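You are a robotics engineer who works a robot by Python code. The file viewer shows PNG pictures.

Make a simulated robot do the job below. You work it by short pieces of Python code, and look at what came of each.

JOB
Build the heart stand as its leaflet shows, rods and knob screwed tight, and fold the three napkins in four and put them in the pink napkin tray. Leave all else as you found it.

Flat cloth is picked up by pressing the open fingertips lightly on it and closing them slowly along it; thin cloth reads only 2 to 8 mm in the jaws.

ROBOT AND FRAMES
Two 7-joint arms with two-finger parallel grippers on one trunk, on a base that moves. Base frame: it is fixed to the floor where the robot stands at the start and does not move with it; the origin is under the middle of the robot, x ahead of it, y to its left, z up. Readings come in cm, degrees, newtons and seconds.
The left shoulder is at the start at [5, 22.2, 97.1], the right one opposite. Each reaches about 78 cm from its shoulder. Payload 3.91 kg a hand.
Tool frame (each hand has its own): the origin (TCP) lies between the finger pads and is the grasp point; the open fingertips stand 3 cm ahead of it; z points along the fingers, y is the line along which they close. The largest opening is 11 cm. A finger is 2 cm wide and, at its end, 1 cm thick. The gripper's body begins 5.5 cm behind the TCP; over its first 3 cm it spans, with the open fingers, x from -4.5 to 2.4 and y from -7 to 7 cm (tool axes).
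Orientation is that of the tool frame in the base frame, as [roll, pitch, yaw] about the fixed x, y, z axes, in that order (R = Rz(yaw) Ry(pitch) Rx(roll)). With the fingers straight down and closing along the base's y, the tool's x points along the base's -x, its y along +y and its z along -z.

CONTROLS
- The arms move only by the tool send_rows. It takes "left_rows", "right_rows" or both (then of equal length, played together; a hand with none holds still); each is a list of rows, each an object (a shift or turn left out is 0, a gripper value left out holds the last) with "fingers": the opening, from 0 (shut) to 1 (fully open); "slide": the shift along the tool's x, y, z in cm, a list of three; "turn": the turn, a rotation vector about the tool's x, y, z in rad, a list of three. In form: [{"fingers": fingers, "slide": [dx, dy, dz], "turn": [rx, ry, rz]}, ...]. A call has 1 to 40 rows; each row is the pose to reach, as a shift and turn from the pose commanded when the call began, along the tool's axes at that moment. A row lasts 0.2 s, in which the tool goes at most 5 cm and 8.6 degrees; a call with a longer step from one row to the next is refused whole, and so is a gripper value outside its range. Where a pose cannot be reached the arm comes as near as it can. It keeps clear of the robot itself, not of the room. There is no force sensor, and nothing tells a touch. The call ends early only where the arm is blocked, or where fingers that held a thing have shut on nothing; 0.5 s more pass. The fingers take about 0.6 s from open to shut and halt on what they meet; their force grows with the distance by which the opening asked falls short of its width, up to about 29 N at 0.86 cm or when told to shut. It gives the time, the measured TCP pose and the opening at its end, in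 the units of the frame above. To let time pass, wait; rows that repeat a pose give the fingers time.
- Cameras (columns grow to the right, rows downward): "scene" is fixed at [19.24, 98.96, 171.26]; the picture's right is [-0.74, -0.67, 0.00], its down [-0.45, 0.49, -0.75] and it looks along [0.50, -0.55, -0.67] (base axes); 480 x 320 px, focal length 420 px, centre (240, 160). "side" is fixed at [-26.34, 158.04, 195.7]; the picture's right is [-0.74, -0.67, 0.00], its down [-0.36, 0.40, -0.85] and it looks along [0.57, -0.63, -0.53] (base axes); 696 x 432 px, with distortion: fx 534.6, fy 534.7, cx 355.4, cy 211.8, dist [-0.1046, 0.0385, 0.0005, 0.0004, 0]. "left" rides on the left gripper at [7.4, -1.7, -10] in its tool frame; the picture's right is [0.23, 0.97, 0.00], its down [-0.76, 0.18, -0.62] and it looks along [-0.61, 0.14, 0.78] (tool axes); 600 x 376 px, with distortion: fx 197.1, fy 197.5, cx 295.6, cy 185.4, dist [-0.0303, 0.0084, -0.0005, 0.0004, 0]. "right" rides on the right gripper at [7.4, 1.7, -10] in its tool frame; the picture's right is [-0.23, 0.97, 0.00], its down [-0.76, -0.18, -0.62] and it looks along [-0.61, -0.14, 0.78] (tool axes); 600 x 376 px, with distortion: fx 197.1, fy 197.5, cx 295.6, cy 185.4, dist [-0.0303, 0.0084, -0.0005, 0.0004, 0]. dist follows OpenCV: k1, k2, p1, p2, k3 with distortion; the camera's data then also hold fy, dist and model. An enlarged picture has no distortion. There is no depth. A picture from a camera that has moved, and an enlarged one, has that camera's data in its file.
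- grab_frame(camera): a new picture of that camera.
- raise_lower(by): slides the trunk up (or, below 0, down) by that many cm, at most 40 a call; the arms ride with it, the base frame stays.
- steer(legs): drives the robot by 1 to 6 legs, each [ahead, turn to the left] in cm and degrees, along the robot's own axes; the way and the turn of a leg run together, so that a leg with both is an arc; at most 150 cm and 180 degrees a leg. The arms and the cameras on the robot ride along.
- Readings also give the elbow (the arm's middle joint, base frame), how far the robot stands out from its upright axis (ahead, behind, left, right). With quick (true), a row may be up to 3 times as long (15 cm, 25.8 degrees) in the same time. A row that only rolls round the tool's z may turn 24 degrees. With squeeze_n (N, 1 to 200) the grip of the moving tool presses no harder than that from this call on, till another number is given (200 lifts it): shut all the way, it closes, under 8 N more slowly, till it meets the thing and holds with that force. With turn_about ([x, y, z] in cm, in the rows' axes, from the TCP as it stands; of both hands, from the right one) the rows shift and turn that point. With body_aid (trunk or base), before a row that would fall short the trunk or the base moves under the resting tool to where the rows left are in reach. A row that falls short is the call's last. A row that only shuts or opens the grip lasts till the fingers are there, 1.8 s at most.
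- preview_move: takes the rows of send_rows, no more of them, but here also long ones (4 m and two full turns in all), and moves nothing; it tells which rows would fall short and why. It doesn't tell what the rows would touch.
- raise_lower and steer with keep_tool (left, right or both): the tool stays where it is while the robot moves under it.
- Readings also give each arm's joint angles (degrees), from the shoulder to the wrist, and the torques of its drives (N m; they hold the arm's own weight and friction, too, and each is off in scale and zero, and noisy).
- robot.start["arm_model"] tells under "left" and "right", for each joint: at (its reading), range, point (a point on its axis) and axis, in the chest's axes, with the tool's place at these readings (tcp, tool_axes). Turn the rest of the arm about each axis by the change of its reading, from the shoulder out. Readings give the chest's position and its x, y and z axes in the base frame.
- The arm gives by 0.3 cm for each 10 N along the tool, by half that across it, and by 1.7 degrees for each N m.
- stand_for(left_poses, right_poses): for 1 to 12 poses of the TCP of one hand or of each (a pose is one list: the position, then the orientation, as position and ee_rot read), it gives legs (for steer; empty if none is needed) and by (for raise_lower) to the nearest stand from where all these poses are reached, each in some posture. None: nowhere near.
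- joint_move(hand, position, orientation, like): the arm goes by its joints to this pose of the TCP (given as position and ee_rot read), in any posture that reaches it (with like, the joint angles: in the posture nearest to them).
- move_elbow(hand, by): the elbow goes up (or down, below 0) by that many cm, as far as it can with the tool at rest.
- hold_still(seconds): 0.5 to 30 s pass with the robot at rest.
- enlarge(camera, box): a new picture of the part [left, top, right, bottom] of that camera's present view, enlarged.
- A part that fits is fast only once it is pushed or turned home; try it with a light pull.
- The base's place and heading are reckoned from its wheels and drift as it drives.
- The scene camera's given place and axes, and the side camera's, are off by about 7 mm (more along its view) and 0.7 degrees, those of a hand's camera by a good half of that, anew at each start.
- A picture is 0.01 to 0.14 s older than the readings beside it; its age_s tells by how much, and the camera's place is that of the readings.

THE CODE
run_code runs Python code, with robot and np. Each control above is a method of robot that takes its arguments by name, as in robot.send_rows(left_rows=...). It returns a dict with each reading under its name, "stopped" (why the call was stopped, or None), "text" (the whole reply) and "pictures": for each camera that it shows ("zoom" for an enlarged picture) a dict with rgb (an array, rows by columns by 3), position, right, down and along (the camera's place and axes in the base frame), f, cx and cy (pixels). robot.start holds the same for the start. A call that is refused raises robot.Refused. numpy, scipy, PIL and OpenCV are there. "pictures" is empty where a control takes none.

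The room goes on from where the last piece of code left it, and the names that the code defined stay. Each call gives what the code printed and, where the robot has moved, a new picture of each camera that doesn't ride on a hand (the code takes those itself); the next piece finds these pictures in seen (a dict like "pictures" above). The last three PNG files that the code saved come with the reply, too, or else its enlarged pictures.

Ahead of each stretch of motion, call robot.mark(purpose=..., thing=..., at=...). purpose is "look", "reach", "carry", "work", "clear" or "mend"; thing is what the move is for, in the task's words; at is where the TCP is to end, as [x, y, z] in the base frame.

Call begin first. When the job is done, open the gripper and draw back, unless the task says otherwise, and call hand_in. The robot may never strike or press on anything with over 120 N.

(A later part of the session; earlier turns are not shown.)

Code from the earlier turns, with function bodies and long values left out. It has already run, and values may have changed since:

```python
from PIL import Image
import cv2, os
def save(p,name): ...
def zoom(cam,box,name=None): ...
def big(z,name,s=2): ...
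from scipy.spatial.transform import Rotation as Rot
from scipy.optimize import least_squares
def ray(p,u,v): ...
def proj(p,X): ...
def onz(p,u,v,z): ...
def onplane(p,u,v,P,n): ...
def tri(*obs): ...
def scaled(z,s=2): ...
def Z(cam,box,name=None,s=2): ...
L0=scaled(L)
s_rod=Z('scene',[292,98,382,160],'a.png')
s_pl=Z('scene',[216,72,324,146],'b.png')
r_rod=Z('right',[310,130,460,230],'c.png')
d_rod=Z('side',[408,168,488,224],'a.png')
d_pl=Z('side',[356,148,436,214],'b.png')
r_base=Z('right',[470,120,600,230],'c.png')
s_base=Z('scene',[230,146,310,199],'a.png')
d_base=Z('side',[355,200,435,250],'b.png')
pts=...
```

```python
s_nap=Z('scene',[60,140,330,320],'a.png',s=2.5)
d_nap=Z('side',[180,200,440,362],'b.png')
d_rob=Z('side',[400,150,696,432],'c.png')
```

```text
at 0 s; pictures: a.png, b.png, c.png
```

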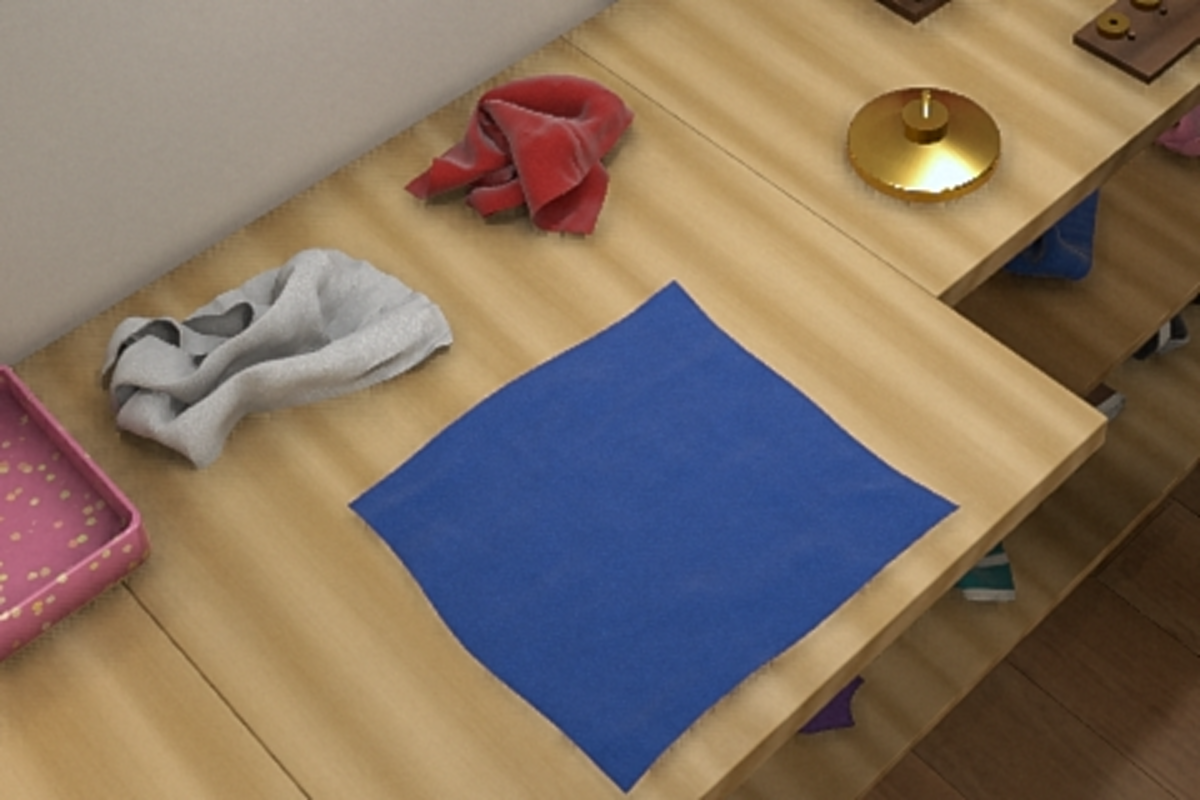

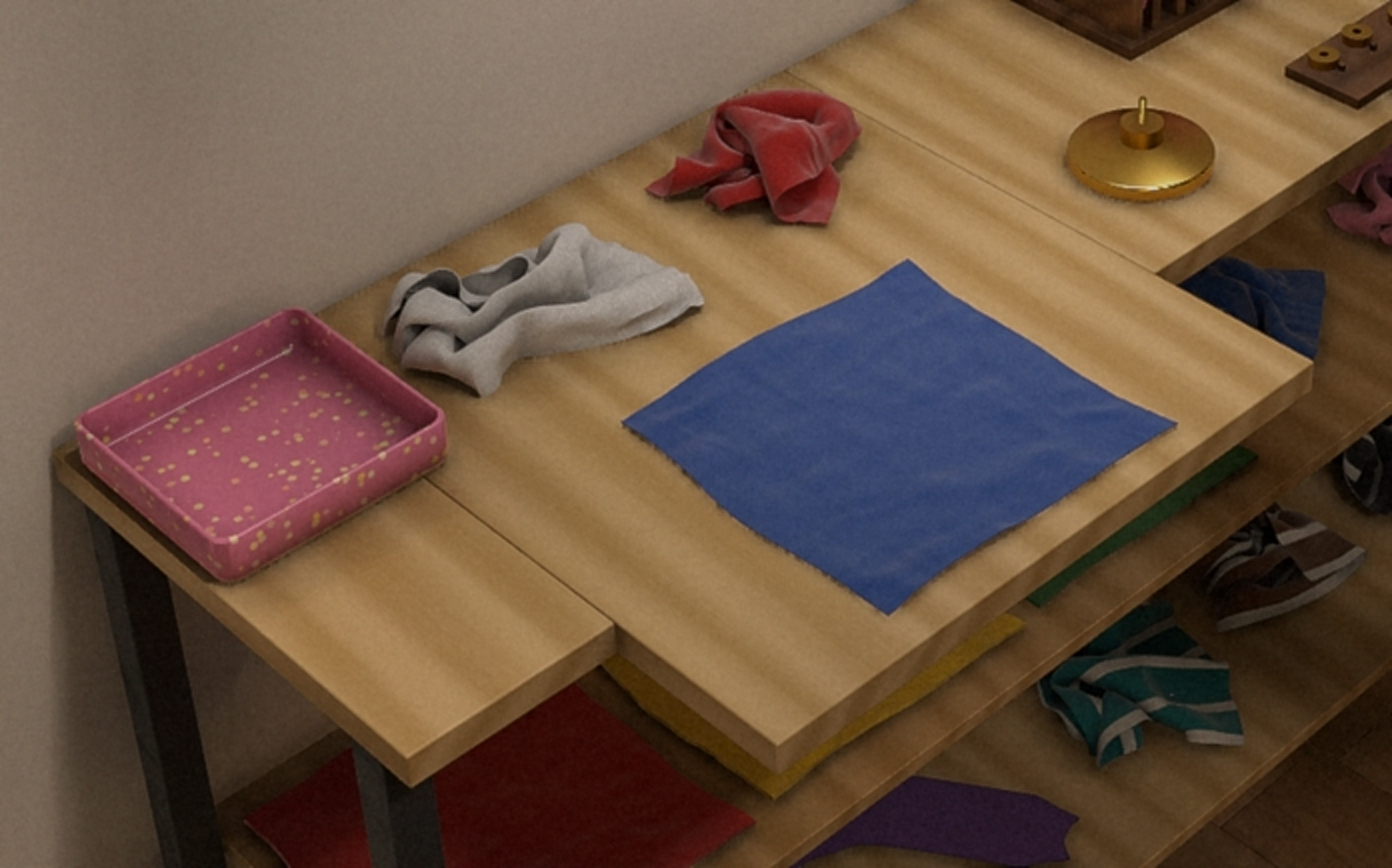

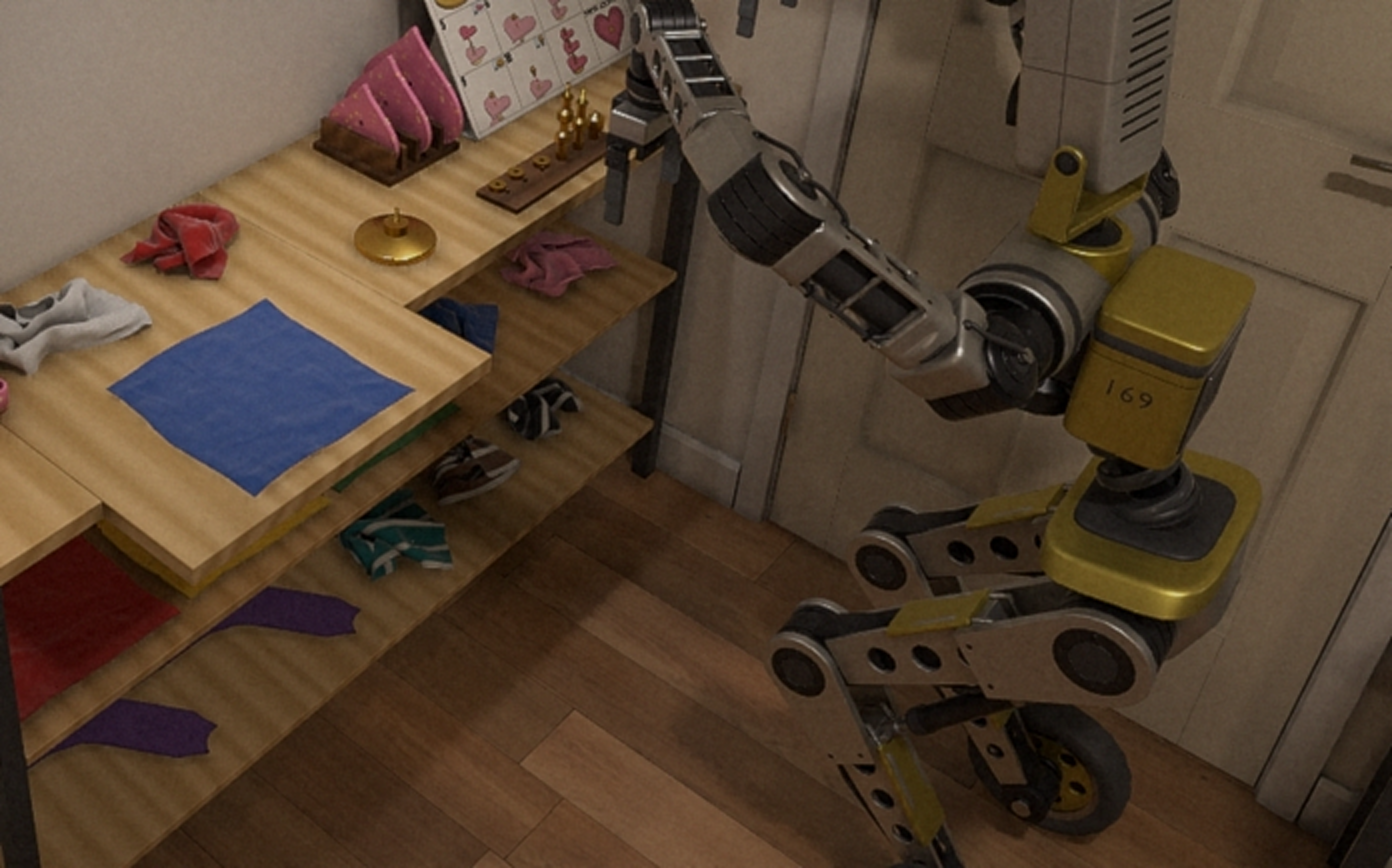

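```python
TZ=80.5
for n,(a,b,c) in {'inner corner':((940,298),(1157,274),(655,416)),'ext corner':((1107,419),(1312,361),(722,321)),'blue fr':((675,280),(908,259),None),'blue nr':((959,507),(1177,425),(807,368)),'blue nl':((626,793),(889,614),(981,417)),'blue fl':((349,505),(622,423),None)}.items():
    o=[(s_nap,*a),(d_nap,*b)]
    print(n,onz(s_nap,*a,TZ),onz(d_nap,*b,TZ), tri(*(o+[(L0,*c)])) if c else '')
for n,b in {'extL':(778,745),'innerL':(614,622),'tableNL':(410,760),'tableFL':(53,455),'back':(787,70)}.items(): print(n,onz(d_nap,*b,TZ))
for b in [(296,308),(445,415),(225,545),(75,420)]: print('tray top',onz(d_nap,*b,TZ+4))
for b in [(445,462),(228,583),(82,462)]: print('tray bot',onz(d_nap,*b,TZ))
print('edge',onz(r_base,0,90,TZ),onz(r_base,570,3,TZ),onz(r_rod,0,175,TZ),onz(s_base,960,352,TZ),onz(s_base,608,638,TZ))
print('wall', onz(d_rob,765,520,0),onz(d_rob,1255,785,0),'leg',onz(d_rob,645,475,0))
print('knee',onplane(d_rob,800,665,[0,22,0],[0,1,0]), 'wheel',onplane(d_rob,1060,770,[0,-20,0],[0,1,0]))
print('base dia',np.linalg.norm(onz(s_base,247,315,81.5)-onz(s_base,664,315,81.5)),np.linalg.norm(onz(s_base,395,240,83.7)-onz(s_base,521,240,83.7)),np.linalg.norm(onz(s_base,448,205,85)-onz(s_base,472,205,85)))
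print('washer',np.linalg.norm(onz(s_rod,167,487,82)-onz(s_rod,244,487,82)),np.linalg.norm(onz(s_rod,195,484,82)-onz(s_rod,217,484,82)))
print('bead',np.linalg.norm(onz(s_rod,464,190,88)-onz(s_rod,540,190,88)))
# heart outlines on planes
for nm,P,pp in [('L',[93.18,-0.5,89.14],[(531,48),(545,44),(518,244),(700,360),(709,385),(350,195),(660,462)]),('M',[93.2,4.83,88.1],[(440,158),(432,321),(585,440),(290,290)]),('S',[93.2,10.17,87.1],[(348,267),(344,399),(468,500),(230,360)])]:
    print(nm,[onplane(s_pl,*q,P,[0,1,0.1]) for q in pp])
```

```text
inner corner [67.24 32.69 80.5 ] [67.23 32.49 80.5 ] (array([67.77, 31.72, 79.42]), array([0.17, 0.32, 0.28]))
ext corner [53.5  33.49 80.5 ] [53.68 33.19 80.5 ] (array([53.54, 33.3 , 80.41]), array([0.11, 0.18, 0.15]))
blue fr [81.07 43.14 80.5 ] [81.1  42.68 80.5 ] 
blue nr [56.14 44.59 80.5 ] [56.22 44.33 80.5 ] (array([56.45, 44.17, 80.17]), array([0.23, 0.13, 0.18]))
blue nl [57.76 69.88 80.5 ] [58.06 69.29 80.5 ] (array([58.59, 69.03, 79.49]), array([0.59, 0.42, 0.3 ]))
blue fl [82.59 68.45 80.5 ] [82.64 67.95 80.5 ] 
extL [55.53 81.03 80.5 ]
innerL [69.52 80.55 80.5 ]
tableNL [69.79 95.44 80.5 ]
tableFL [106.87  94.09  80.5 ]
back [104.57  30.9   80.5 ]
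tray top [103.3  77.4  84.5]
tray top [87.56 77.9  84.5 ]
tray top [87.79 94.13 84.5 ]
tray top [104.13  93.53  84.5 ]
tray bot [88.04 77.98 80.5 ]
tray bot [89.  93.7 80.5]
tray bot [104.94  93.25  80.5 ]
edge [65.94  2.72 80.5 ] [66.83 17.96 80.5 ] [ 64.83 -22.48  80.5 ] [66.73 14.31 80.5 ] [67.23 28.43 80.5 ]
wall [ 46.61 -48.35   0.  ] [-32.52 -46.5    0.  ] leg [ 68.27 -44.26   0.  ]
knee [13.91 22.   48.28] wheel [-11.3  -20.    10.45]
base dia 10.799272651999871 3.235339899750201 0.61179017509127
washer 2.4773710808671514 0.7083917675695035
bead 2.4787974638031365
L [array([94.04, -1.33, 97.46]), array([93.41, -1.37, 97.87]), array([93.43, -0.49, 89.04]), array([84.09, -0.37, 87.85]), array([83.49, -0.28, 86.99]), array([102.22,  -0.35,  87.61]), array([85.13,  0.15, 82.61])]
M [array([93.99,  4.14, 95.02]), array([93.46,  4.84, 88.  ]), array([85.46,  5.02, 86.23]), array([100.81,   5.02,  86.2 ])]
S [array([93.91,  9.61, 92.75]), array([93.45, 10.17, 87.06]), array([86.96, 10.33, 85.53]), array([99.39, 10.27, 86.13])]
at 0 s; pictures: none, as the robot has not moved
```

```python
AM=robot.start['arm_model']
def fk(hand,q,chest=None,full=False):
    m=AM[hand]; Rm=np.eye(3); t=np.zeros(3); P=[]
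    for i in range(7):
        a=np.array(m['axis'][i]);a=a/np.linalg.norm(a); p=np.array(m['point'][i])
        P.append(Rm@p+t)
        Ri=Rot.from_rotvec(a*np.radians(q[i]-m['at'][i])).as_matrix()
        t=Rm@(p-Ri@p)+t; Rm=Rm@Ri
    X=Rm@np.array(m['tcp'])+t; O=Rm@np.array(m['tool_axes']).T
    if chest is not None:
        c,A=chest; X=A@X+c; O=A@O; P=[A@p+c for p in P]
    return (X,O,np.array(P)) if full else (X,O)
def ik(hand,X,O,chest,q0,w=0.002):
    rg=np.array(AM[hand]['range']); q0=np.clip(np.array(q0,float),rg[:,0]+1,rg[:,1]-1)
    def f(q):
        x,o=fk(hand,q,chest); return np.r_[x-X,20*Rot.from_matrix(o@O.T).as_rotvec(),w*(q-q0)]
    s=least_squares(f,q0,bounds=(rg[:,0],rg[:,1])); return s.x,np.linalg.norm(s.fun[:6])
def CH(x,y,z,h=0): return (np.array([x,y,z],float),Rot.from_euler('z',h,degrees=True).as_matrix())
def unit(v): v=np.array(v,float); return v/np.linalg.norm(v)
def ori(z,y=None,x=None):
    z=unit(z)
    if y is not None: y=np.array(y,float); y=unit(y-z*(y@z)); x=np.cross(y,z)
    else: x=np.array(x,float); x=unit(x-z*(x@z)); y=np.cross(z,x)
    return np.c_[x,y,z]
def down(a):  # fingers down, tool x (camera side) at azimuth a
    return ori([0,0,-1],x=[np.cos(np.radians(a)),np.sin(np.radians(a)),0])
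def rpy(O): return Rot.from_matrix(O).as_euler('xyz',degrees=True)
def mat(e): return Rot.from_euler('xyz',e,degrees=True).as_matrix()
th=np.radians(50)
Opick=ori([np.sin(th),0,-np.cos(th)],y=[0,-1,0]); Oput=ori([1,0,0],y=[0,0,1])
qL=robot.start['left_joint angles']; qR=robot.start['right_joint angles']
for bx,bz in [(26,97),(26,105),(30,105),(30,112)]:
    c=CH(bx,0,bz); print('--',bx,bz)
    for nm,h,X,O,q0 in [('pickL','right',[88.6,-1,93],Opick,[100,20,-110,60,-40,70,0]),('pickS','right',[90,10,90],Opick,[100,20,-110,60,-40,70,0]),
        ('put1','right',[70.6,22.4,84.1],Oput,[60,10,-90,70,0,-60,0]),('put3','right',[72.6,22.4,104],Oput,[90,10,-90,70,0,-60,0]),
        ('washer','left',[74,3,84],down(180),qL),('knob','left',[71.5,-16.5,86],down(120),qL),('screw1','left',[77,22.4,92],down(90),qL),('screw3','left',[77,22.4,113],down(90),qL)]:
        q,e=ik(h,np.array(X),O,c,q0); print(nm,q.round(0),round(e,2),fk(h,q,c,True)[2][3])
```

```text
-- 26 97
pickL [ 119.    7. -118.   76. -106.   57.   79.] 0.0 [ 57.5  -24.03 110.59]
pickS [ 117.  -21. -135.   48.  -82.   49.   74.] 0.0 [ 55.99 -10.44 108.26]
put1 [  71.  -23. -101.   77.  -15.  -98. -172.] 2.15 [56.07 -8.78 88.01]
put3 [ 113.  -23.  -94.   77.   24.  -94. -172.] 1.83 [ 55.64  -8.76 107.09]
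washer [ 117.   10. -119.   80.  -58.   74. -122.] 0.0 [ 57.7   25.85 109.79]
knob [  97.  -22.  -82.   45.  -90.   97. -172.] 0.8 [ 57.66   9.35 100.67]
screw1 [ 147.   28. -147.  119.  -92.   48. -172.] 14.95 [ 47.03  35.45 118.39]
screw3 [ 115.   36.  -65.   86.  -74.  115. -172.] 18.1 [ 53.4   38.32 108.35]
-- 26 105
pickL [ 105.    9. -112.   78. -123.   60.   85.] 0.0 [ 59.81 -25.12 112.17]
pickS [ 107.  -20. -135.   49.  -96.   47.   84.] 0.0 [ 57.64 -10.61 111.76]
put1 [  53.  -23.  -99.   66.  -34.  -90. -172.] 1.97 [52.08 -8.77 88.73]
put3 [  96.  -23.  -96.   79.    8.  -97. -172.] 2.0 [ 57.51  -8.76 107.5 ]
washer [ 109.    9. -122.   81.  -64.   66. -119.] 0.0 [ 59.32  25.38 113.82]
knob [  90.  -21.  -91.   46.  -90.   89. -172.] 0.49 [ 57.99   9.53 105.18]
screw1 [ 136.   29. -147.  117.  -98.   47. -172.] 12.62 [ 50.72  35.68 122.88]
screw3 [ 107.   38.  -66.   95.  -79.  115. -172.] 16.53 [ 54.34  38.97 113.04]
-- 30 105
pickL [ 104.   13. -108.   89. -128.   68.   90.] 0.0 [ 63.67 -27.17 111.59]
pickS [ 107.  -13. -123.   64. -113.   57.   93.] 0.0 [ 62.65 -13.79 112.37]
put1 [  52.  -23. -102.   72.  -34.  -97. -172.] 2.2 [55.71 -8.8  88.24]
put3 [  96.  -23.  -95.   86.    8. -104. -172.] 2.55 [ 61.51  -8.76 107.49]
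washer [ 112.   12. -122.   92.  -67.   64. -112.] 0.0 [ 62.7   26.64 115.13]
knob [ 105.  -21. -113.   58.  -62.   75. -168.] 0.0 [ 61.29   9.72 111.49]
screw1 [ 139.   31. -147.  123.  -96.   49. -172.] 11.55 [ 53.45  36.49 123.59]
screw3 [ 109.   40.  -66.  100.  -74.  115. -172.] 14.69 [ 57.3   40.16 113.39]
-- 30 112
pickL [  93.   13. -107.   88. -139.   68.   93.] 0.0 [ 64.42 -27.05 113.05]
pickS [  96.  -14. -123.   60. -123.   56.   97.] 0.0 [ 63.43 -13.41 114.07]
put1 [  34.  -23.  -93.   60.  -55.  -84. -172.] 2.09 [49.63 -8.76 89.76]
put3 [  81.  -23.  -99.   84.   -6. -103. -172.] 2.56 [ 61.26  -8.78 107.57]
washer [ 104.   10. -126.   90.  -74.   58. -109.] 0.0 [ 64.05  25.7  117.81]
knob [  97.  -23. -118.   56.  -66.   69. -167.] 0.0 [ 61.61   8.96 114.36]
screw1 [ 128.   31. -147.  120. -103.   47. -172.] 9.76 [ 56.59  36.63 126.68]
screw3 [ 100.   41.  -66.  106.  -80.  115. -172.] 13.73 [ 58.07  40.43 117.07]
at 0 s; pictures: none, as the robot has not moved
```

```python
import time
def _rod(a,th):
    K=np.array([[0,-a[2],a[1]],[a[2],0,-a[0]],[-a[1],a[0],0]]); return np.eye(3)+np.sin(th)*K+(1-np.cos(th))*K@K
ARM={h:dict(a=np.array([unit(a) for a in AM[h]['axis']]),p=np.array(AM[h]['point']),at=np.array(AM[h]['at']),rg=np.array(AM[h]['range']),tcp=np.array(AM[h]['tcp']),O=Rot.from_matrix(np.array(AM[h]['tool_axes']).T).as_matrix()) for h in ('left','right')}
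def fkj(h,q):
    m=ARM[h]; Rm=np.eye(3); t=np.zeros(3); P=np.zeros((7,3)); A=np.zeros((7,3)); d=np.radians(q-m['at'])
    for i in range(7):
        P[i]=Rm@m['p'][i]+t; A[i]=Rm@m['a'][i]; Ri=_rod(m['a'][i],d[i]); t=Rm@(m['p'][i]-Ri@m['p'][i])+t; Rm=Rm@Ri
    X=Rm@m['tcp']+t; return X,Rm@m['O'],P,A
def ik2(h,X,O,chest,q0,it=40,cen=0.0):
    c,Ac=chest; X=Ac.T@(np.array(X)-c); O=Ac.T@O; rg=ARM[h]['rg']; q=np.array(q0,float)
    for k in range(it):
        x,o,P,A=fkj(h,q); e=np.r_[X-x,20*cv2.Rodrigues(O@o.T)[0][:,0]]
        J=np.r_[np.cross(A,x-P).T,20*A.T]; Ji=J.T@np.linalg.inv(J@J.T+1.0*np.eye(6)); dq=np.degrees(Ji@e)
        if cen and k<it-6:
            g=np.exp(-(q-rg[:,0])/15)-np.exp(-(rg[:,1]-q)/15); dq+=(np.eye(7)-Ji@J)@(cen*g)
        m=np.abs(dq).max(); dq*=min(1,20/max(m,1e-9)); q=np.clip(q+dq,rg[:,0],rg[:,1])
        if not cen and np.linalg.norm(e)<0.01: break
    return q,np.linalg.norm(e)
def margin(h,q): rg=ARM[h]['rg']; return np.minimum(q-rg[:,0],rg[:,1]-q)
rng=np.random.default_rng(0)
def ikall(h,X,O,chest,n=14):
    out=[]; rg=ARM[h]['rg']
    for k in range(n):
        q,e=ik2(h,X,O,chest,rng.uniform(rg[:,0]*0.7+[70,0,0,20,0,0,0],rg[:,1]*0.7),it=45,cen=25)
        if e<0.1 and not any(np.abs(q-o).max()<25 for o in out): out.append(q)
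    return sorted(out,key=lambda q:-margin(h,q).min())
def elb(h,q,chest): return chest[1]@fkj(h,np.array(q,float))[2][3]+chest[0]
t=time.time()
for st in [(28,0,103,0),(28,5,103,0),(28,4,103,10)]:
    c=CH(*st); print('--',st)
    for nm,h,X,O in [('pickL','right',[88.6,-1,93],Opick),('pickS','right',[90,10,90],Opick),
        ('put1','right',[70.6,22.4,84.1],Oput),('put1b','right',[70.6,22.4,84.1],ori([1,0,0],y=[0,0,-1])),('put1y','right',[71,20.8,84.1],ori([1,.27,0],y=[0,0,1])),('put3y','right',[73,20.4,104],ori([1,.5,0],y=[0,0,1])),
        ('knob','left',[71.5,-16.5,86],down(200)),('screw1','left',[77,22.4,92],down(0)),('screw3','left',[77,22.4,113],down(0))]:
        for q in ikall(h,np.array(X),O,c)[:2]: print(nm,q.round(0),margin(h,q).min().round(),elb(h,q,c).round())
print(time.time()-t)
```

```text
-- (28, 0, 103, 0)
pickL [  80.   12.  -72.   84.   32.  -84. -114.] 31.0 [ 62. -26.  99.]
pickL [ 115.    8. -121.   84. -115.   56.   91.] 26.0 [ 60. -24. 115.]
pickS [  87.   -9.  -87.   57.   39.  -73. -107.] 14.0 [ 62. -16. 102.]
pickS [  96.  -10. -102.   57. -127.   67.   80.] 13.0 [ 62. -15. 106.]
put1y [ 34. -15. -79.  82. 125.  70. -13.] 8.0 [ 49. -12.  80.]
put1y [ 23. -18. -69.  82. -65. -60. 161.] 5.0 [ 44. -11.  78.]
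put3y [ 120.  -13. -110.   99.   20.  -74. -151.] 10.0 [ 58. -14. 117.]
put3y [ 61. -14. -67.  99. -19. -75. 147.] 9.0 [ 58. -13.  90.]
knob [ 93. -20. -91.  51.  94. -91.  91.] 3.0 [ 60.  10. 105.]
knob [ 97. -20. -97.  51. -79.  87. -90.] 3.0 [ 60.  10. 106.]
screw1 [ 112.   42. -107.   89.  -74.   89.   44.] 26.0 [ 55.  41. 111.]
screw1 [ 110.   43. -104.   89.  104.  -90. -136.] 25.0 [ 55.  41. 110.]
screw3 [ 137.   27. -119.   60.  -52.  107.   28.] 8.0 [ 52.  34. 122.]
screw3 [ 134.   28. -113.   60.  124. -109. -150.] 6.0 [ 53.  34. 121.]
-- (28, 5, 103, 0)
pickL [  97.   22.  -95.   90. -132.   71.   77.] 32.0 [ 61. -27. 106.]
pickL [  78.   20.  -69.   90.   33.  -83. -118.] 32.0 [ 61. -26.  98.]
pickS [  86.    1.  -86.   69.   38.  -75. -106.] 24.0 [ 63. -16. 101.]
pickS [  98.    0. -104.   69. -127.   66.   83.] 23.0 [ 63. -15. 107.]
put1 [ 29. -19. -77.  79. 117.  82. -13.] 4.0 [47. -6. 79.]
put1 [ 23. -21. -71.  79. -70. -76. 164.] 2.0 [44. -5. 78.]
put1b [ 34. -18. -80.  79. -58. -86. -11.] 5.0 [49. -6. 80.]
put1y [ 27.  -7. -73.  94. 123.  66. -19.] 16.0 [ 47. -12.  77.]
put1y [ 17. -11. -65.  94. -64. -56. 155.] 12.0 [ 42. -10.  76.]
put3y [ 123.   -4. -113.  109.   18.  -75. -147.] 19.0 [ 58. -13. 118.]
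put3y [ 56.  -7. -63. 109. -17. -76. 142.] 16.0 [ 58. -12.  87.]
screw1 [ 111.   36. -106.   88.  -73.   88.   49.] 27.0 [ 57.  43. 112.]
screw1 [ 109.   36. -103.   88.  105.  -89. -130.] 26.0 [ 57.  43. 111.]
screw3 [ 136.   21. -117.   59.  -49.  106.   33.] 9.0 [ 53.  36. 123.]
screw3 [ 133.   22. -111.   59.  126. -108. -145.] 7.0 [ 54.  37. 122.]
-- (28, 4, 103, 10)
pickL [ 99.  36. -97. 100.  47. -76. -98.] 39.0 [ 64. -28. 107.]
pickL [  99.   36.  -97.  100. -133.   76.   82.] 31.0 [ 64. -28. 107.]
pickS [  96.   14. -101.   81.   47.  -74.  -93.] 37.0 [ 66. -17. 106.]
pickS [ 101.   13. -107.   81. -129.   71.   90.] 35.0 [ 66. -17. 108.]
put1 [ 28. -14. -70.  84. 113.  86. -16.] 9.0 [49. -6. 78.]
put1 [ 22. -16. -65.  84. -73. -80. 162.] 7.0 [46. -5. 77.]
put1b [ 31. -13. -73.  84. -63. -89. -14.] 10.0 [50. -6. 79.]
put1y [ 27.  -1. -70.  99. 122.  73. -19.] 22.0 [ 50. -12.  77.]
put1y [  78.   -5. -118.   99.  -10. -104. -155.] 11.0 [64. -8. 96.]
put3y [ 124.    2. -116.  115.   21.  -82. -146.] 25.0 [ 61. -12. 119.]
put3y [ 52.  -2. -57. 115. -21. -81. 138.] 21.0 [ 60. -10.  86.]
screw1 [ 109.   21. -104.   75.  -71.   87.   42.] 28.0 [ 54.  40. 112.]
screw1 [ 104.   22.  -96.   75.  103.  -92. -137.] 23.0 [ 55.  41. 109.]
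screw3 [ 131.    5. -116.   41.  -48.  108.   23.] 7.0 [ 52.  32. 122.]
screw3 [ 128.    7. -106.   41.  124. -111. -154.] 4.0 [ 52.  32. 121.]
2.9655652046203613
at 0 s; pictures: none, as the robot has not moved
```

```python
def hz(a): return np.array([np.cos(np.radians(a)),np.sin(np.radians(a)),0])
PIN=np.array([76.9,22.43,83.7])
def best(h,X,O,c,sign):
    s=[q for q in ikall(h,np.array(X),O,c,n=10) if np.sign(q[5])==sign]
    return s[0] if s else None
for st in [(26.5,4.7,105,20),(24,8,105,15),(27,10,108,15),(24,10,105,10)]:
    c=CH(*st); print('--',st)
    for nm,h,X,O,sg in [('pickL','right',[88.6,-1,93],Opick,-1),('pickS','right',[90,10,90],Opick,-1),
        ('put1','right',PIN-6.4*hz(10)+[0,0,.4],ori(hz(10),y=[0,0,-1]),-1),('put3','right',PIN-5*hz(10)+[0,0,23],ori(hz(10),y=[0,0,-1]),-1),
        ('knob','right',[71.5,-16.5,86],down(90),-1),('washer','right',[74,3,84],down(90),-1),('screw0','right',[77,22.4,87],down(90),-1),('screw3','right',[77,22.4,113],down(90),-1),
        ('holdplate','left',PIN-7*hz(0)+[0,0,.4],ori(hz(0),y=[0,0,1]),-1),('holdplate','left',PIN-7*hz(0)+[0,0,.4],ori(hz(0),y=[0,0,1]),1),('holdrod','left',PIN+[0,0,7],ori(hz(-30),x=[0,0,1]),1),('holdrod','left',PIN+[0,0,7],ori(hz(-30),x=[0,0,1]),-1)]:
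        q=best(h,X,O,c,sg)
        print(nm,*((q.round(0),margin(h,q).min().round(),elb(h,q,c).round()) if q is not None else ('none',)))
```

```text
-- (26.5, 4.7, 105, 20)
pickL [ 106.   50. -109.  108.   46.  -72.  -92.] 36.0 [ 65. -28. 110.]
pickS [  97.   29. -105.   90.   45.  -75.  -88.] 40.0 [ 68. -17. 108.]
put1 [ 25.   4. -67. 100. -62. -82. -15.] 27.0 [ 52. -10.  78.]
put3 [ 49.  -7. -53. 113. -43. -96. -47.] 16.0 [58. -2. 87.]
knob [ 83.  82. -83. 120.  89. -91. 148.] 24.0 [ 54. -40. 105.]
washer [ 92.  44. -96. 104.  90. -85. 169.] 3.0 [ 67. -25. 106.]
screw0 [ 94.   5. -95.  58.  96. -88. 163.] 9.0 [ 67.  -5. 107.]
screw3 none
holdplate [ 51.  33. -93. 115. -43. -66.   7.] 29.0 [38. 48. 89.]
holdplate [ -13.  -23.  -14.  115. -157.   24.   43.] 0.0 [24. 15. 78.]
holdrod [  33.   24.  -42.  102. -129.   20.  -10.] 35.0 [35. 43. 82.]
holdrod [  50.   35.  -66.  102.   -4.  -10. -118.] 42.0 [37. 49. 89.]
-- (24, 8, 105, 15)
pickL [  98.   47. -100.   99.   46.  -68. -102.] 45.0 [ 61. -26. 108.]
pickS [  77.   26.  -75.   83.   30.  -79. -109.] 36.0 [ 64. -16.  99.]
put1 [ 30.   8. -69. 100. -56. -78. -13.] 31.0 [ 50. -10.  79.]
put3 [ 53.  -2. -54. 113. -34. -94. -43.] 21.0 [57. -3. 88.]
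knob [ 100.   75. -101.  109.   92.  -87.  139.] 28.0 [ 51. -37. 106.]
washer none
screw0 [  96.    0. -100.   50.  101.  -86.  154.] 18.0 [ 63.  -3. 108.]
screw3 none
holdplate [ 49.  30. -89. 113. -42. -69.   4.] 31.0 [39. 49. 88.]
holdplate [  5.   8. -39. 113. 135.  34. 140.] 29.0 [26. 35. 76.]
holdrod [  27.   16.  -32.  102. -134.   26.  -14.] 30.0 [35. 42. 80.]
holdrod [ 68.  38. -89. 102. -42. -22. -67.] 42.0 [41. 53. 96.]
-- (27, 10, 108, 15)
pickL [  73.   53.  -74.  108.   34.  -77. -108.] 36.0 [ 62. -27. 103.]
pickS none
put1 none
put3 [ 41.  -3. -54. 121. -43. -92. -48.] 20.0 [56. -2. 86.]
knob [-33. 112.  15. 116.  99. -65. 138.] 28.0 [ 52. -35. 117.]
washer [ 79.  46. -85. 104.  82. -89. 163.] 9.0 [ 64. -24. 104.]
screw0 [ 78.   7. -74.  67.  74. -98. 162.] 10.0 [ 66.  -4. 103.]
screw3 [ 122.   -3. -103.   39.  121. -106.  148.] 9.0 [ 61.  -0. 123.]
holdplate [ 31.  27. -78. 112. -53. -64.  -2.] 32.0 [37. 48. 85.]
holdplate [ -5.   4. -37. 112. 123.  27. 143.] 27.0 [25. 33. 78.]
holdrod [  16.   10.  -28.  106. -135.   28.  -24.] 29.0 [35. 40. 80.]
holdrod [ 65.  37. -94. 106. -47. -29. -65.] 38.0 [44. 54. 98.]
-- (24, 10, 105, 10)
pickL [  73.   40.  -66.   95.   35.  -78. -120.] 37.0 [ 59. -25.  99.]
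pickS [  79.   22.  -79.   79.   33.  -75. -110.] 40.0 [ 62. -15. 100.]
put1 [ 28.   7. -68. 100. -57. -73. -14.] 30.0 [ 47. -10.  79.]
put3 [ 64.   3. -65. 113. -22. -98. -30.] 17.0 [60. -6. 93.]
knob [ 73.  68. -69. 104.  85. -97. 135.] 18.0 [ 50. -35. 102.]
washer none
screw0 [ 93.  -4. -95.  46.  96. -89. 150.] 19.0 [ 61.  -2. 106.]
screw3 none
holdplate [ 36.  30. -77. 115. -46. -68.  -4.] 29.0 [39. 49. 84.]
holdplate none
holdrod [  20.   12.  -24.  107. -139.   31.  -17.] 25.0 [36. 40. 78.]
holdrod [  41.   36.  -57.  107.   -6.  -19. -122.] 37.0 [40. 51. 87.]
at 0 s; pictures: none, as the robot has not moved
```

```python
from scipy.spatial.transform import Slerp
ST={k:v for k,v in robot.start.items()}
CMD={}; FING={'left':1.0,'right':1.0}
def upd(r):
    for k,v in r.items():
        if k!='pictures' and (k in ST): ST[k]=v
    return r
def pose(h): return np.array(ST[h+'_position'],float),mat(ST[h+'_ee_rot'])
def chest(): return np.array(ST['chest position'],float),np.array(ST['chest axes'],float).T
def show(hs=('left','right')):
    if isinstance(hs,str): hs=[hs]
    for h in hs:
        print(h,ST[h+'_position'],ST[h+'_ee_rot'],'w',ST[h+'_grip_width'],'q',ST[h+'_joint angles'],'tq',ST[h+'_joint torques'],'elb',ST[h+'_elbow'])
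    print('t',ST['time_s'],'stopped',ST['stopped'],'base',ST['robot x, y, heading'],'chest',ST['chest position'])
def sync(h): CMD[h]=pose(h)
def path(h,wps,v=4.0,w=7.5,sm=2.0):
    """wps: dicts X,O,f,v,w,n ; returns list of (X,O,f)"""
    X,O=CMD[h]; f=FING[h]; T=[0.];Xs=[X];Os=[O];Fs=[f]
    for p in wps:
        X2=np.array(p.get('X',X),float); O2=p.get('O',O); f2=p.get('f',f)
        ang=np.degrees(Rot.from_matrix(O.T@O2).magnitude())
        d=max(np.linalg.norm(X2-X)/p.get('v',v),ang/p.get('w',w),p.get('n',0),1e-3)
        T.append(T[-1]+d);Xs.append(X2);Os.append(O2);Fs.append(f2); X,O,f=X2,O2,f2
    return dict(T=np.array(T),X=np.array(Xs),O=Rot.from_matrix(np.array(Os)),F=np.array(Fs),sm=sm)
def nrows(P): return int(np.ceil(P['T'][-1]+P['sm']-1e-6))
def sample(P,N):
    T=P['T']; sm=P['sm']; sl=Slerp(T,P['O']); out=[]
    for i in range(1,N+1):
        t=i*(T[-1]+sm)/N; ts=np.clip(t-np.linspace(0,sm,9),0,T[-1])
        X=np.array([np.interp(ts,T,P['X'][:,k]).mean() for k in range(3)])
        out.append((X,sl(ts).mean().as_matrix(),float(np.interp(ts,T,P['F']).mean())))
    return out
def torows(h,seq,base=None):
    X0,O0=base or CMD[h]
    return [{'slide':[float(a) for a in O0.T@(X-X0)],'turn':[float(a) for a in Rot.from_matrix(O0.T@O).as_rotvec()],'fingers':float(np.clip(f,0,1))} for X,O,f in seq]
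def play(seqs,quiet=False,**kw):
    N=len(next(iter(seqs.values()))); nc=int(np.ceil(N/40)); cuts=np.linspace(0,N,nc+1).round().astype(int)
    for a,b in zip(cuts[:-1],cuts[1:]):
        r=upd(robot.send_rows(**{h+'_rows':torows(h,s[a:b]) for h,s in seqs.items()},**kw))
        for h,s in seqs.items(): CMD[h]=(s[b-1][0],s[b-1][1]); FING[h]=s[b-1][2]
        if r['stopped']:
            print('STOPPED',r['stopped'])
            for h in seqs: sync(h)
            break
    if not quiet:
        show(list(seqs))
        for h in seqs:
            X,O=pose(h); print(h,'err',X-CMD[h][0],np.degrees(Rot.from_matrix(O@CMD[h][1].T).as_rotvec()))
    return r
def go(left=None,right=None,v=4.0,w=7.5,sm=2.0,s=True,pre=False,quiet=False,**kw):
    P={}
    for h,wp in (('left',left),('right',right)):
        if wp is None: continue
        if s or h not in CMD: sync(h)
        P[h]=path(h,wp if isinstance(wp,list) else [wp],v,w,sm)
    N=max(nrows(p) for p in P.values()); seqs={h:sample(p,N) for h,p in P.items()}
    if pre:
        idx=np.unique(np.linspace(0,N-1,min(N,40)).round().astype(int))
        r=robot.preview_move(**{h+'_rows':torows(h,[q[i] for i in idx]) for h,q in seqs.items()}); print(N,'rows:',r['text']); return r
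    return play(seqs,quiet,**kw)
def W(X=None,O=None,f=None,**k):
    if X is not None:k['X']=np.array(X,float)
    if O is not None:k['O']=O
    if f is not None:k['f']=f
    return k
def mark(p,t,at): robot.mark(purpose=p,thing=t,at=[float(a) for a in at])

stand=CH(25.3,10.1,105.1,14)
Xpre=np.array([88.6,-1,93])-15*Opick[:,2]
q,e=ik2('right',Xpre,Opick,stand,[98,47,-100,99,46,-68,-102],cen=10); print(q,e,elb('right',q,stand))
c0=CH(0,0.13,105.1,0)
Xs=stand[1].T@(Xpre-stand[0])+c0[0]; Os=stand[1].T@Opick; print(Xs,rpy(Os),elb('right',q,c0))
for a in np.linspace(0,1,6):
    qq=np.array(qR)*(1-a)+q*a; x,o,P,A=fkj('right',qq); print(x+c0[0],P[3]+c0[0])
```

```text
[114.41  56.53 -96.26 125.93  59.53 -87.19 -97.1 ] 3.19281303049811e-14 [ 57.32 -29.28 112.37]
[ 47.59 -23.17 102.64] [180. -50. -14.] [ 21.54 -45.83 112.37]
[ 51.54 -21.44 115.29] [ 25.79 -30.4  124.82]
[ 55.21  -8.91 113.92] [ 26.14 -33.94 122.5 ]
[ 56.87  -3.32 119.37] [ 25.9  -37.31 119.98]
[ 59.22  -7.2  120.92] [ 25.06 -40.45 117.38]
[ 57.73 -15.07 113.31] [ 23.6  -43.31 114.8 ]
[ 47.59 -23.17 102.64] [ 21.54 -45.83 112.37]
at 0 s; pictures: none, as the robot has not moved
```

```python
mark('reach','large heart',[80.5,1.6,115.3])
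upd(robot.raise_lower(by=8))
r=upd(robot.steer(legs=[[14,36],[13.5,-22]])); print(r['text'])
```

```text
time_s: 5.2
left_position: [65.42, 37.47, 109.57]
left_ee_rot: [-179.7, 0.0, -168.0]
left_grip_width: 11.01
left_joint angles: [137.7, 33.7, -116.8, 83.3, -52.3, 97.5, -137.4]
left_joint torques: [11.6, -1.46, 3.75, -4.64, 0.02, 0.0, -0.1]
left_elbow: [40.2, 50.6, 123.5]
right_position: [80.41, -0.87, 115.37]
right_ee_rot: [-180.0, 0.0, -167.9]
right_grip_width: 11.01
right_joint angles: [135.8, 19.3, -125.4, 48.9, -47.4, 106.6, -157.7]
right_joint torques: [11.12, -2.09, 3.72, -3.28, 0.01, -0.03, -0.03]
right_elbow: [57.1, -15.0, 124.8]
trunk travel left (down, up): [-29.3, 19.0]
robot x, y, heading: [25.28, 9.23, 12.3]
stands out: [56.0, 29.0, 45.0, 38.0]
chest position: [25.52, 9.38, 105.09]
chest axes: [[0.9777, 0.2101, 0.0001], [-0.2101, 0.9777, -0.0001], [-0.0002, 0.0001, 1.0]]
at 5 s; pictures: scene, side
```

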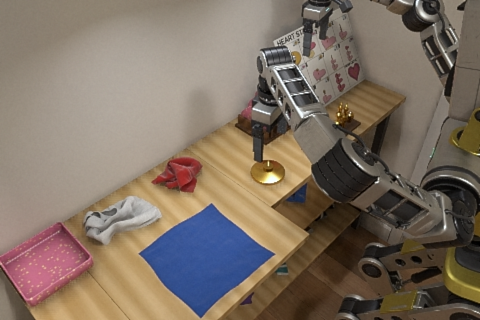

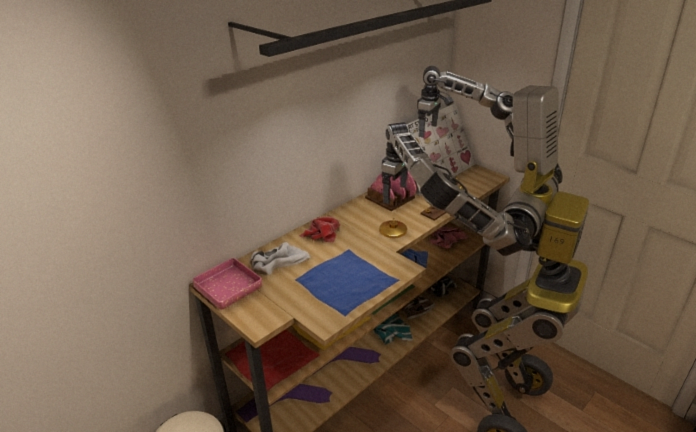

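```python
def G(cam,name=None,s=2):
    q=scaled(robot.grab_frame(camera=cam)['pictures'][cam],s)
    if name: save(q,name)
    return q
R1=G('right','a.png'); L1=G('left','b.png')
```

```text
at 5 s; pictures: a.png, b.png
```

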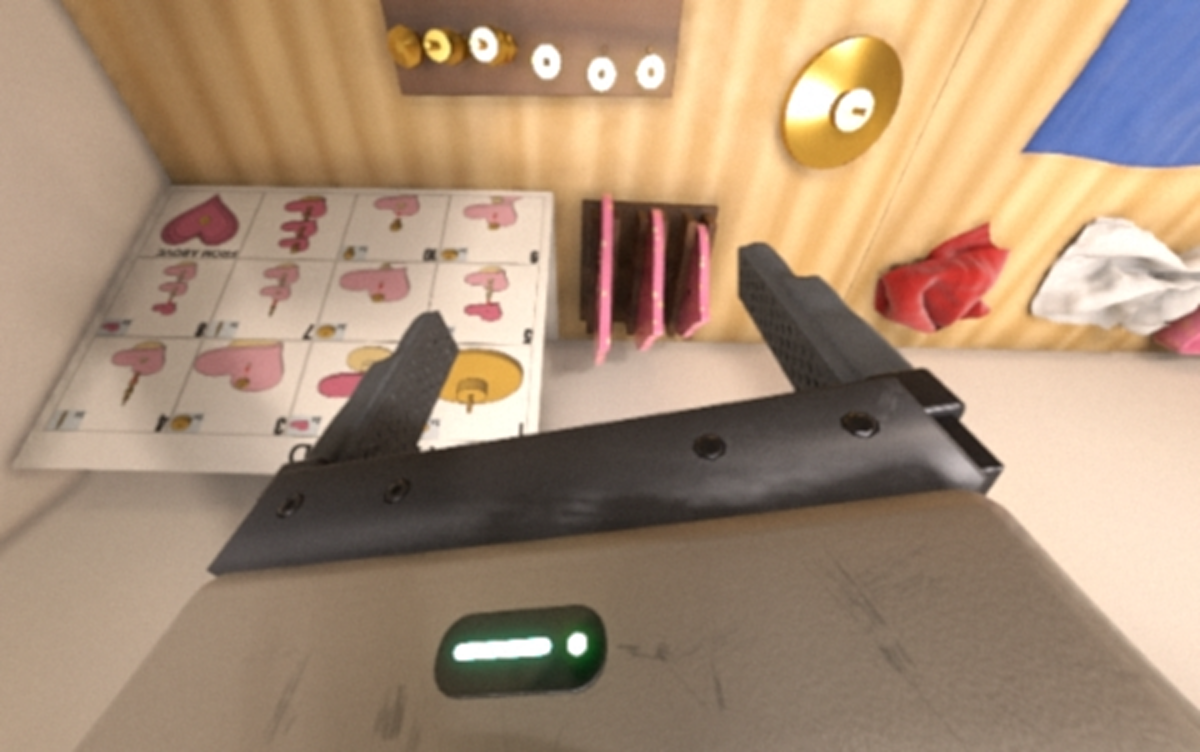

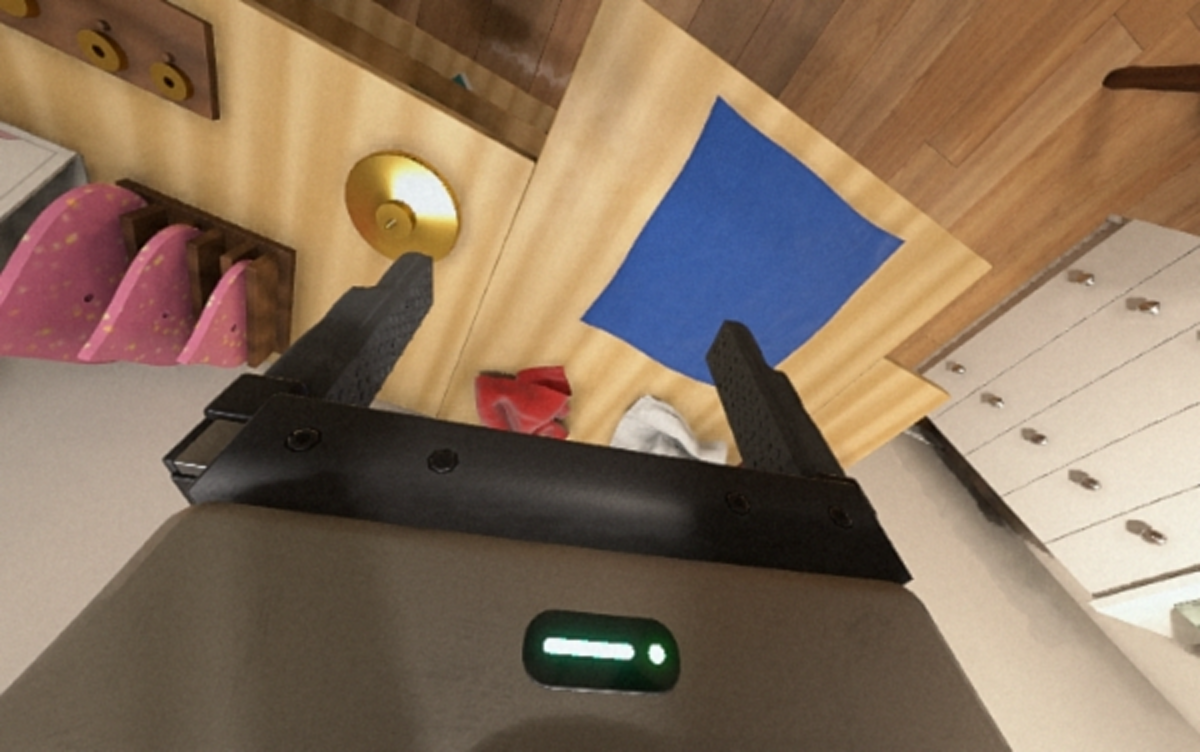

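```python
r1a=Z('right',[185,0,345,100],'a.png'); r1b=Z('right',[255,85,415,185],'b.png'); r1c=Z('right',[380,5,540,105],'c.png')
```

```text
at 5 s; pictures: a.png, b.png, c.png
```

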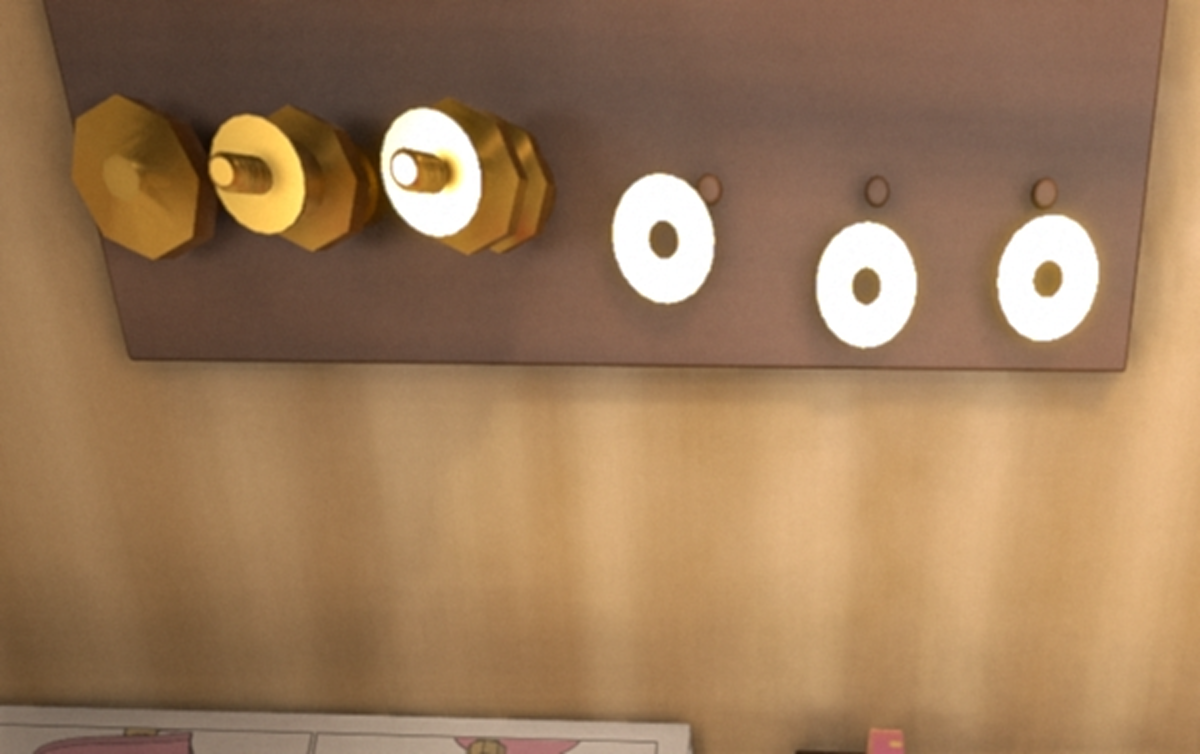

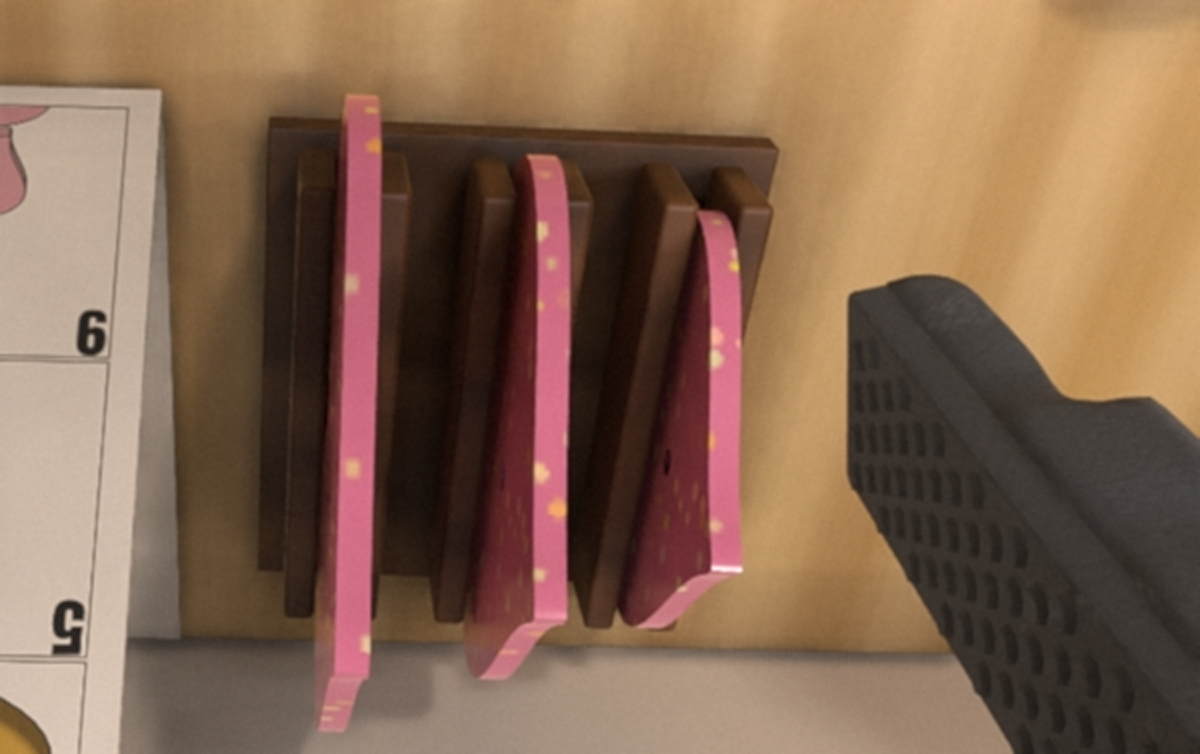

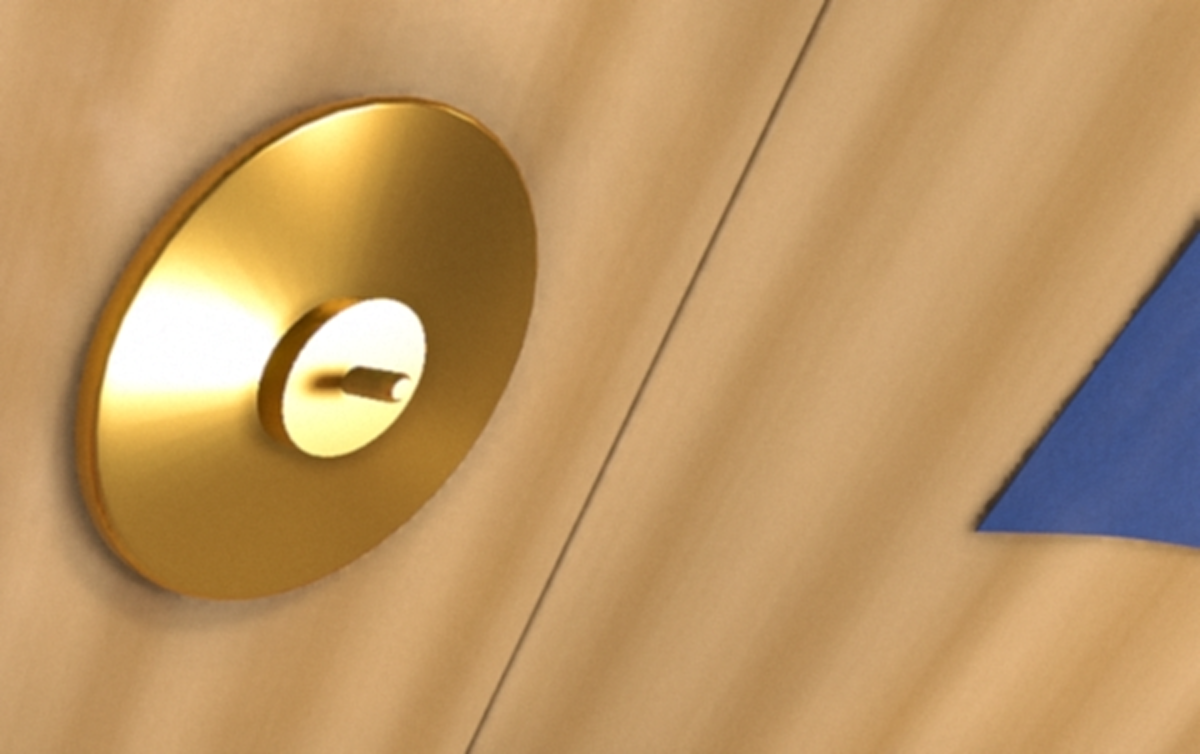

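```python
l1a=Z('left',[0,0,160,100],'a.png'); l1b=Z('left',[0,85,160,185],'b.png'); l1c=Z('left',[140,50,300,150],'c.png')
r1d=Z('right',[20,90,200,215]); Image.fromarray(r1d['rgb'][::-1,::-1]).save('d.png')
```

```text
at 5 s; pictures: b.png, c.png, d.png
```

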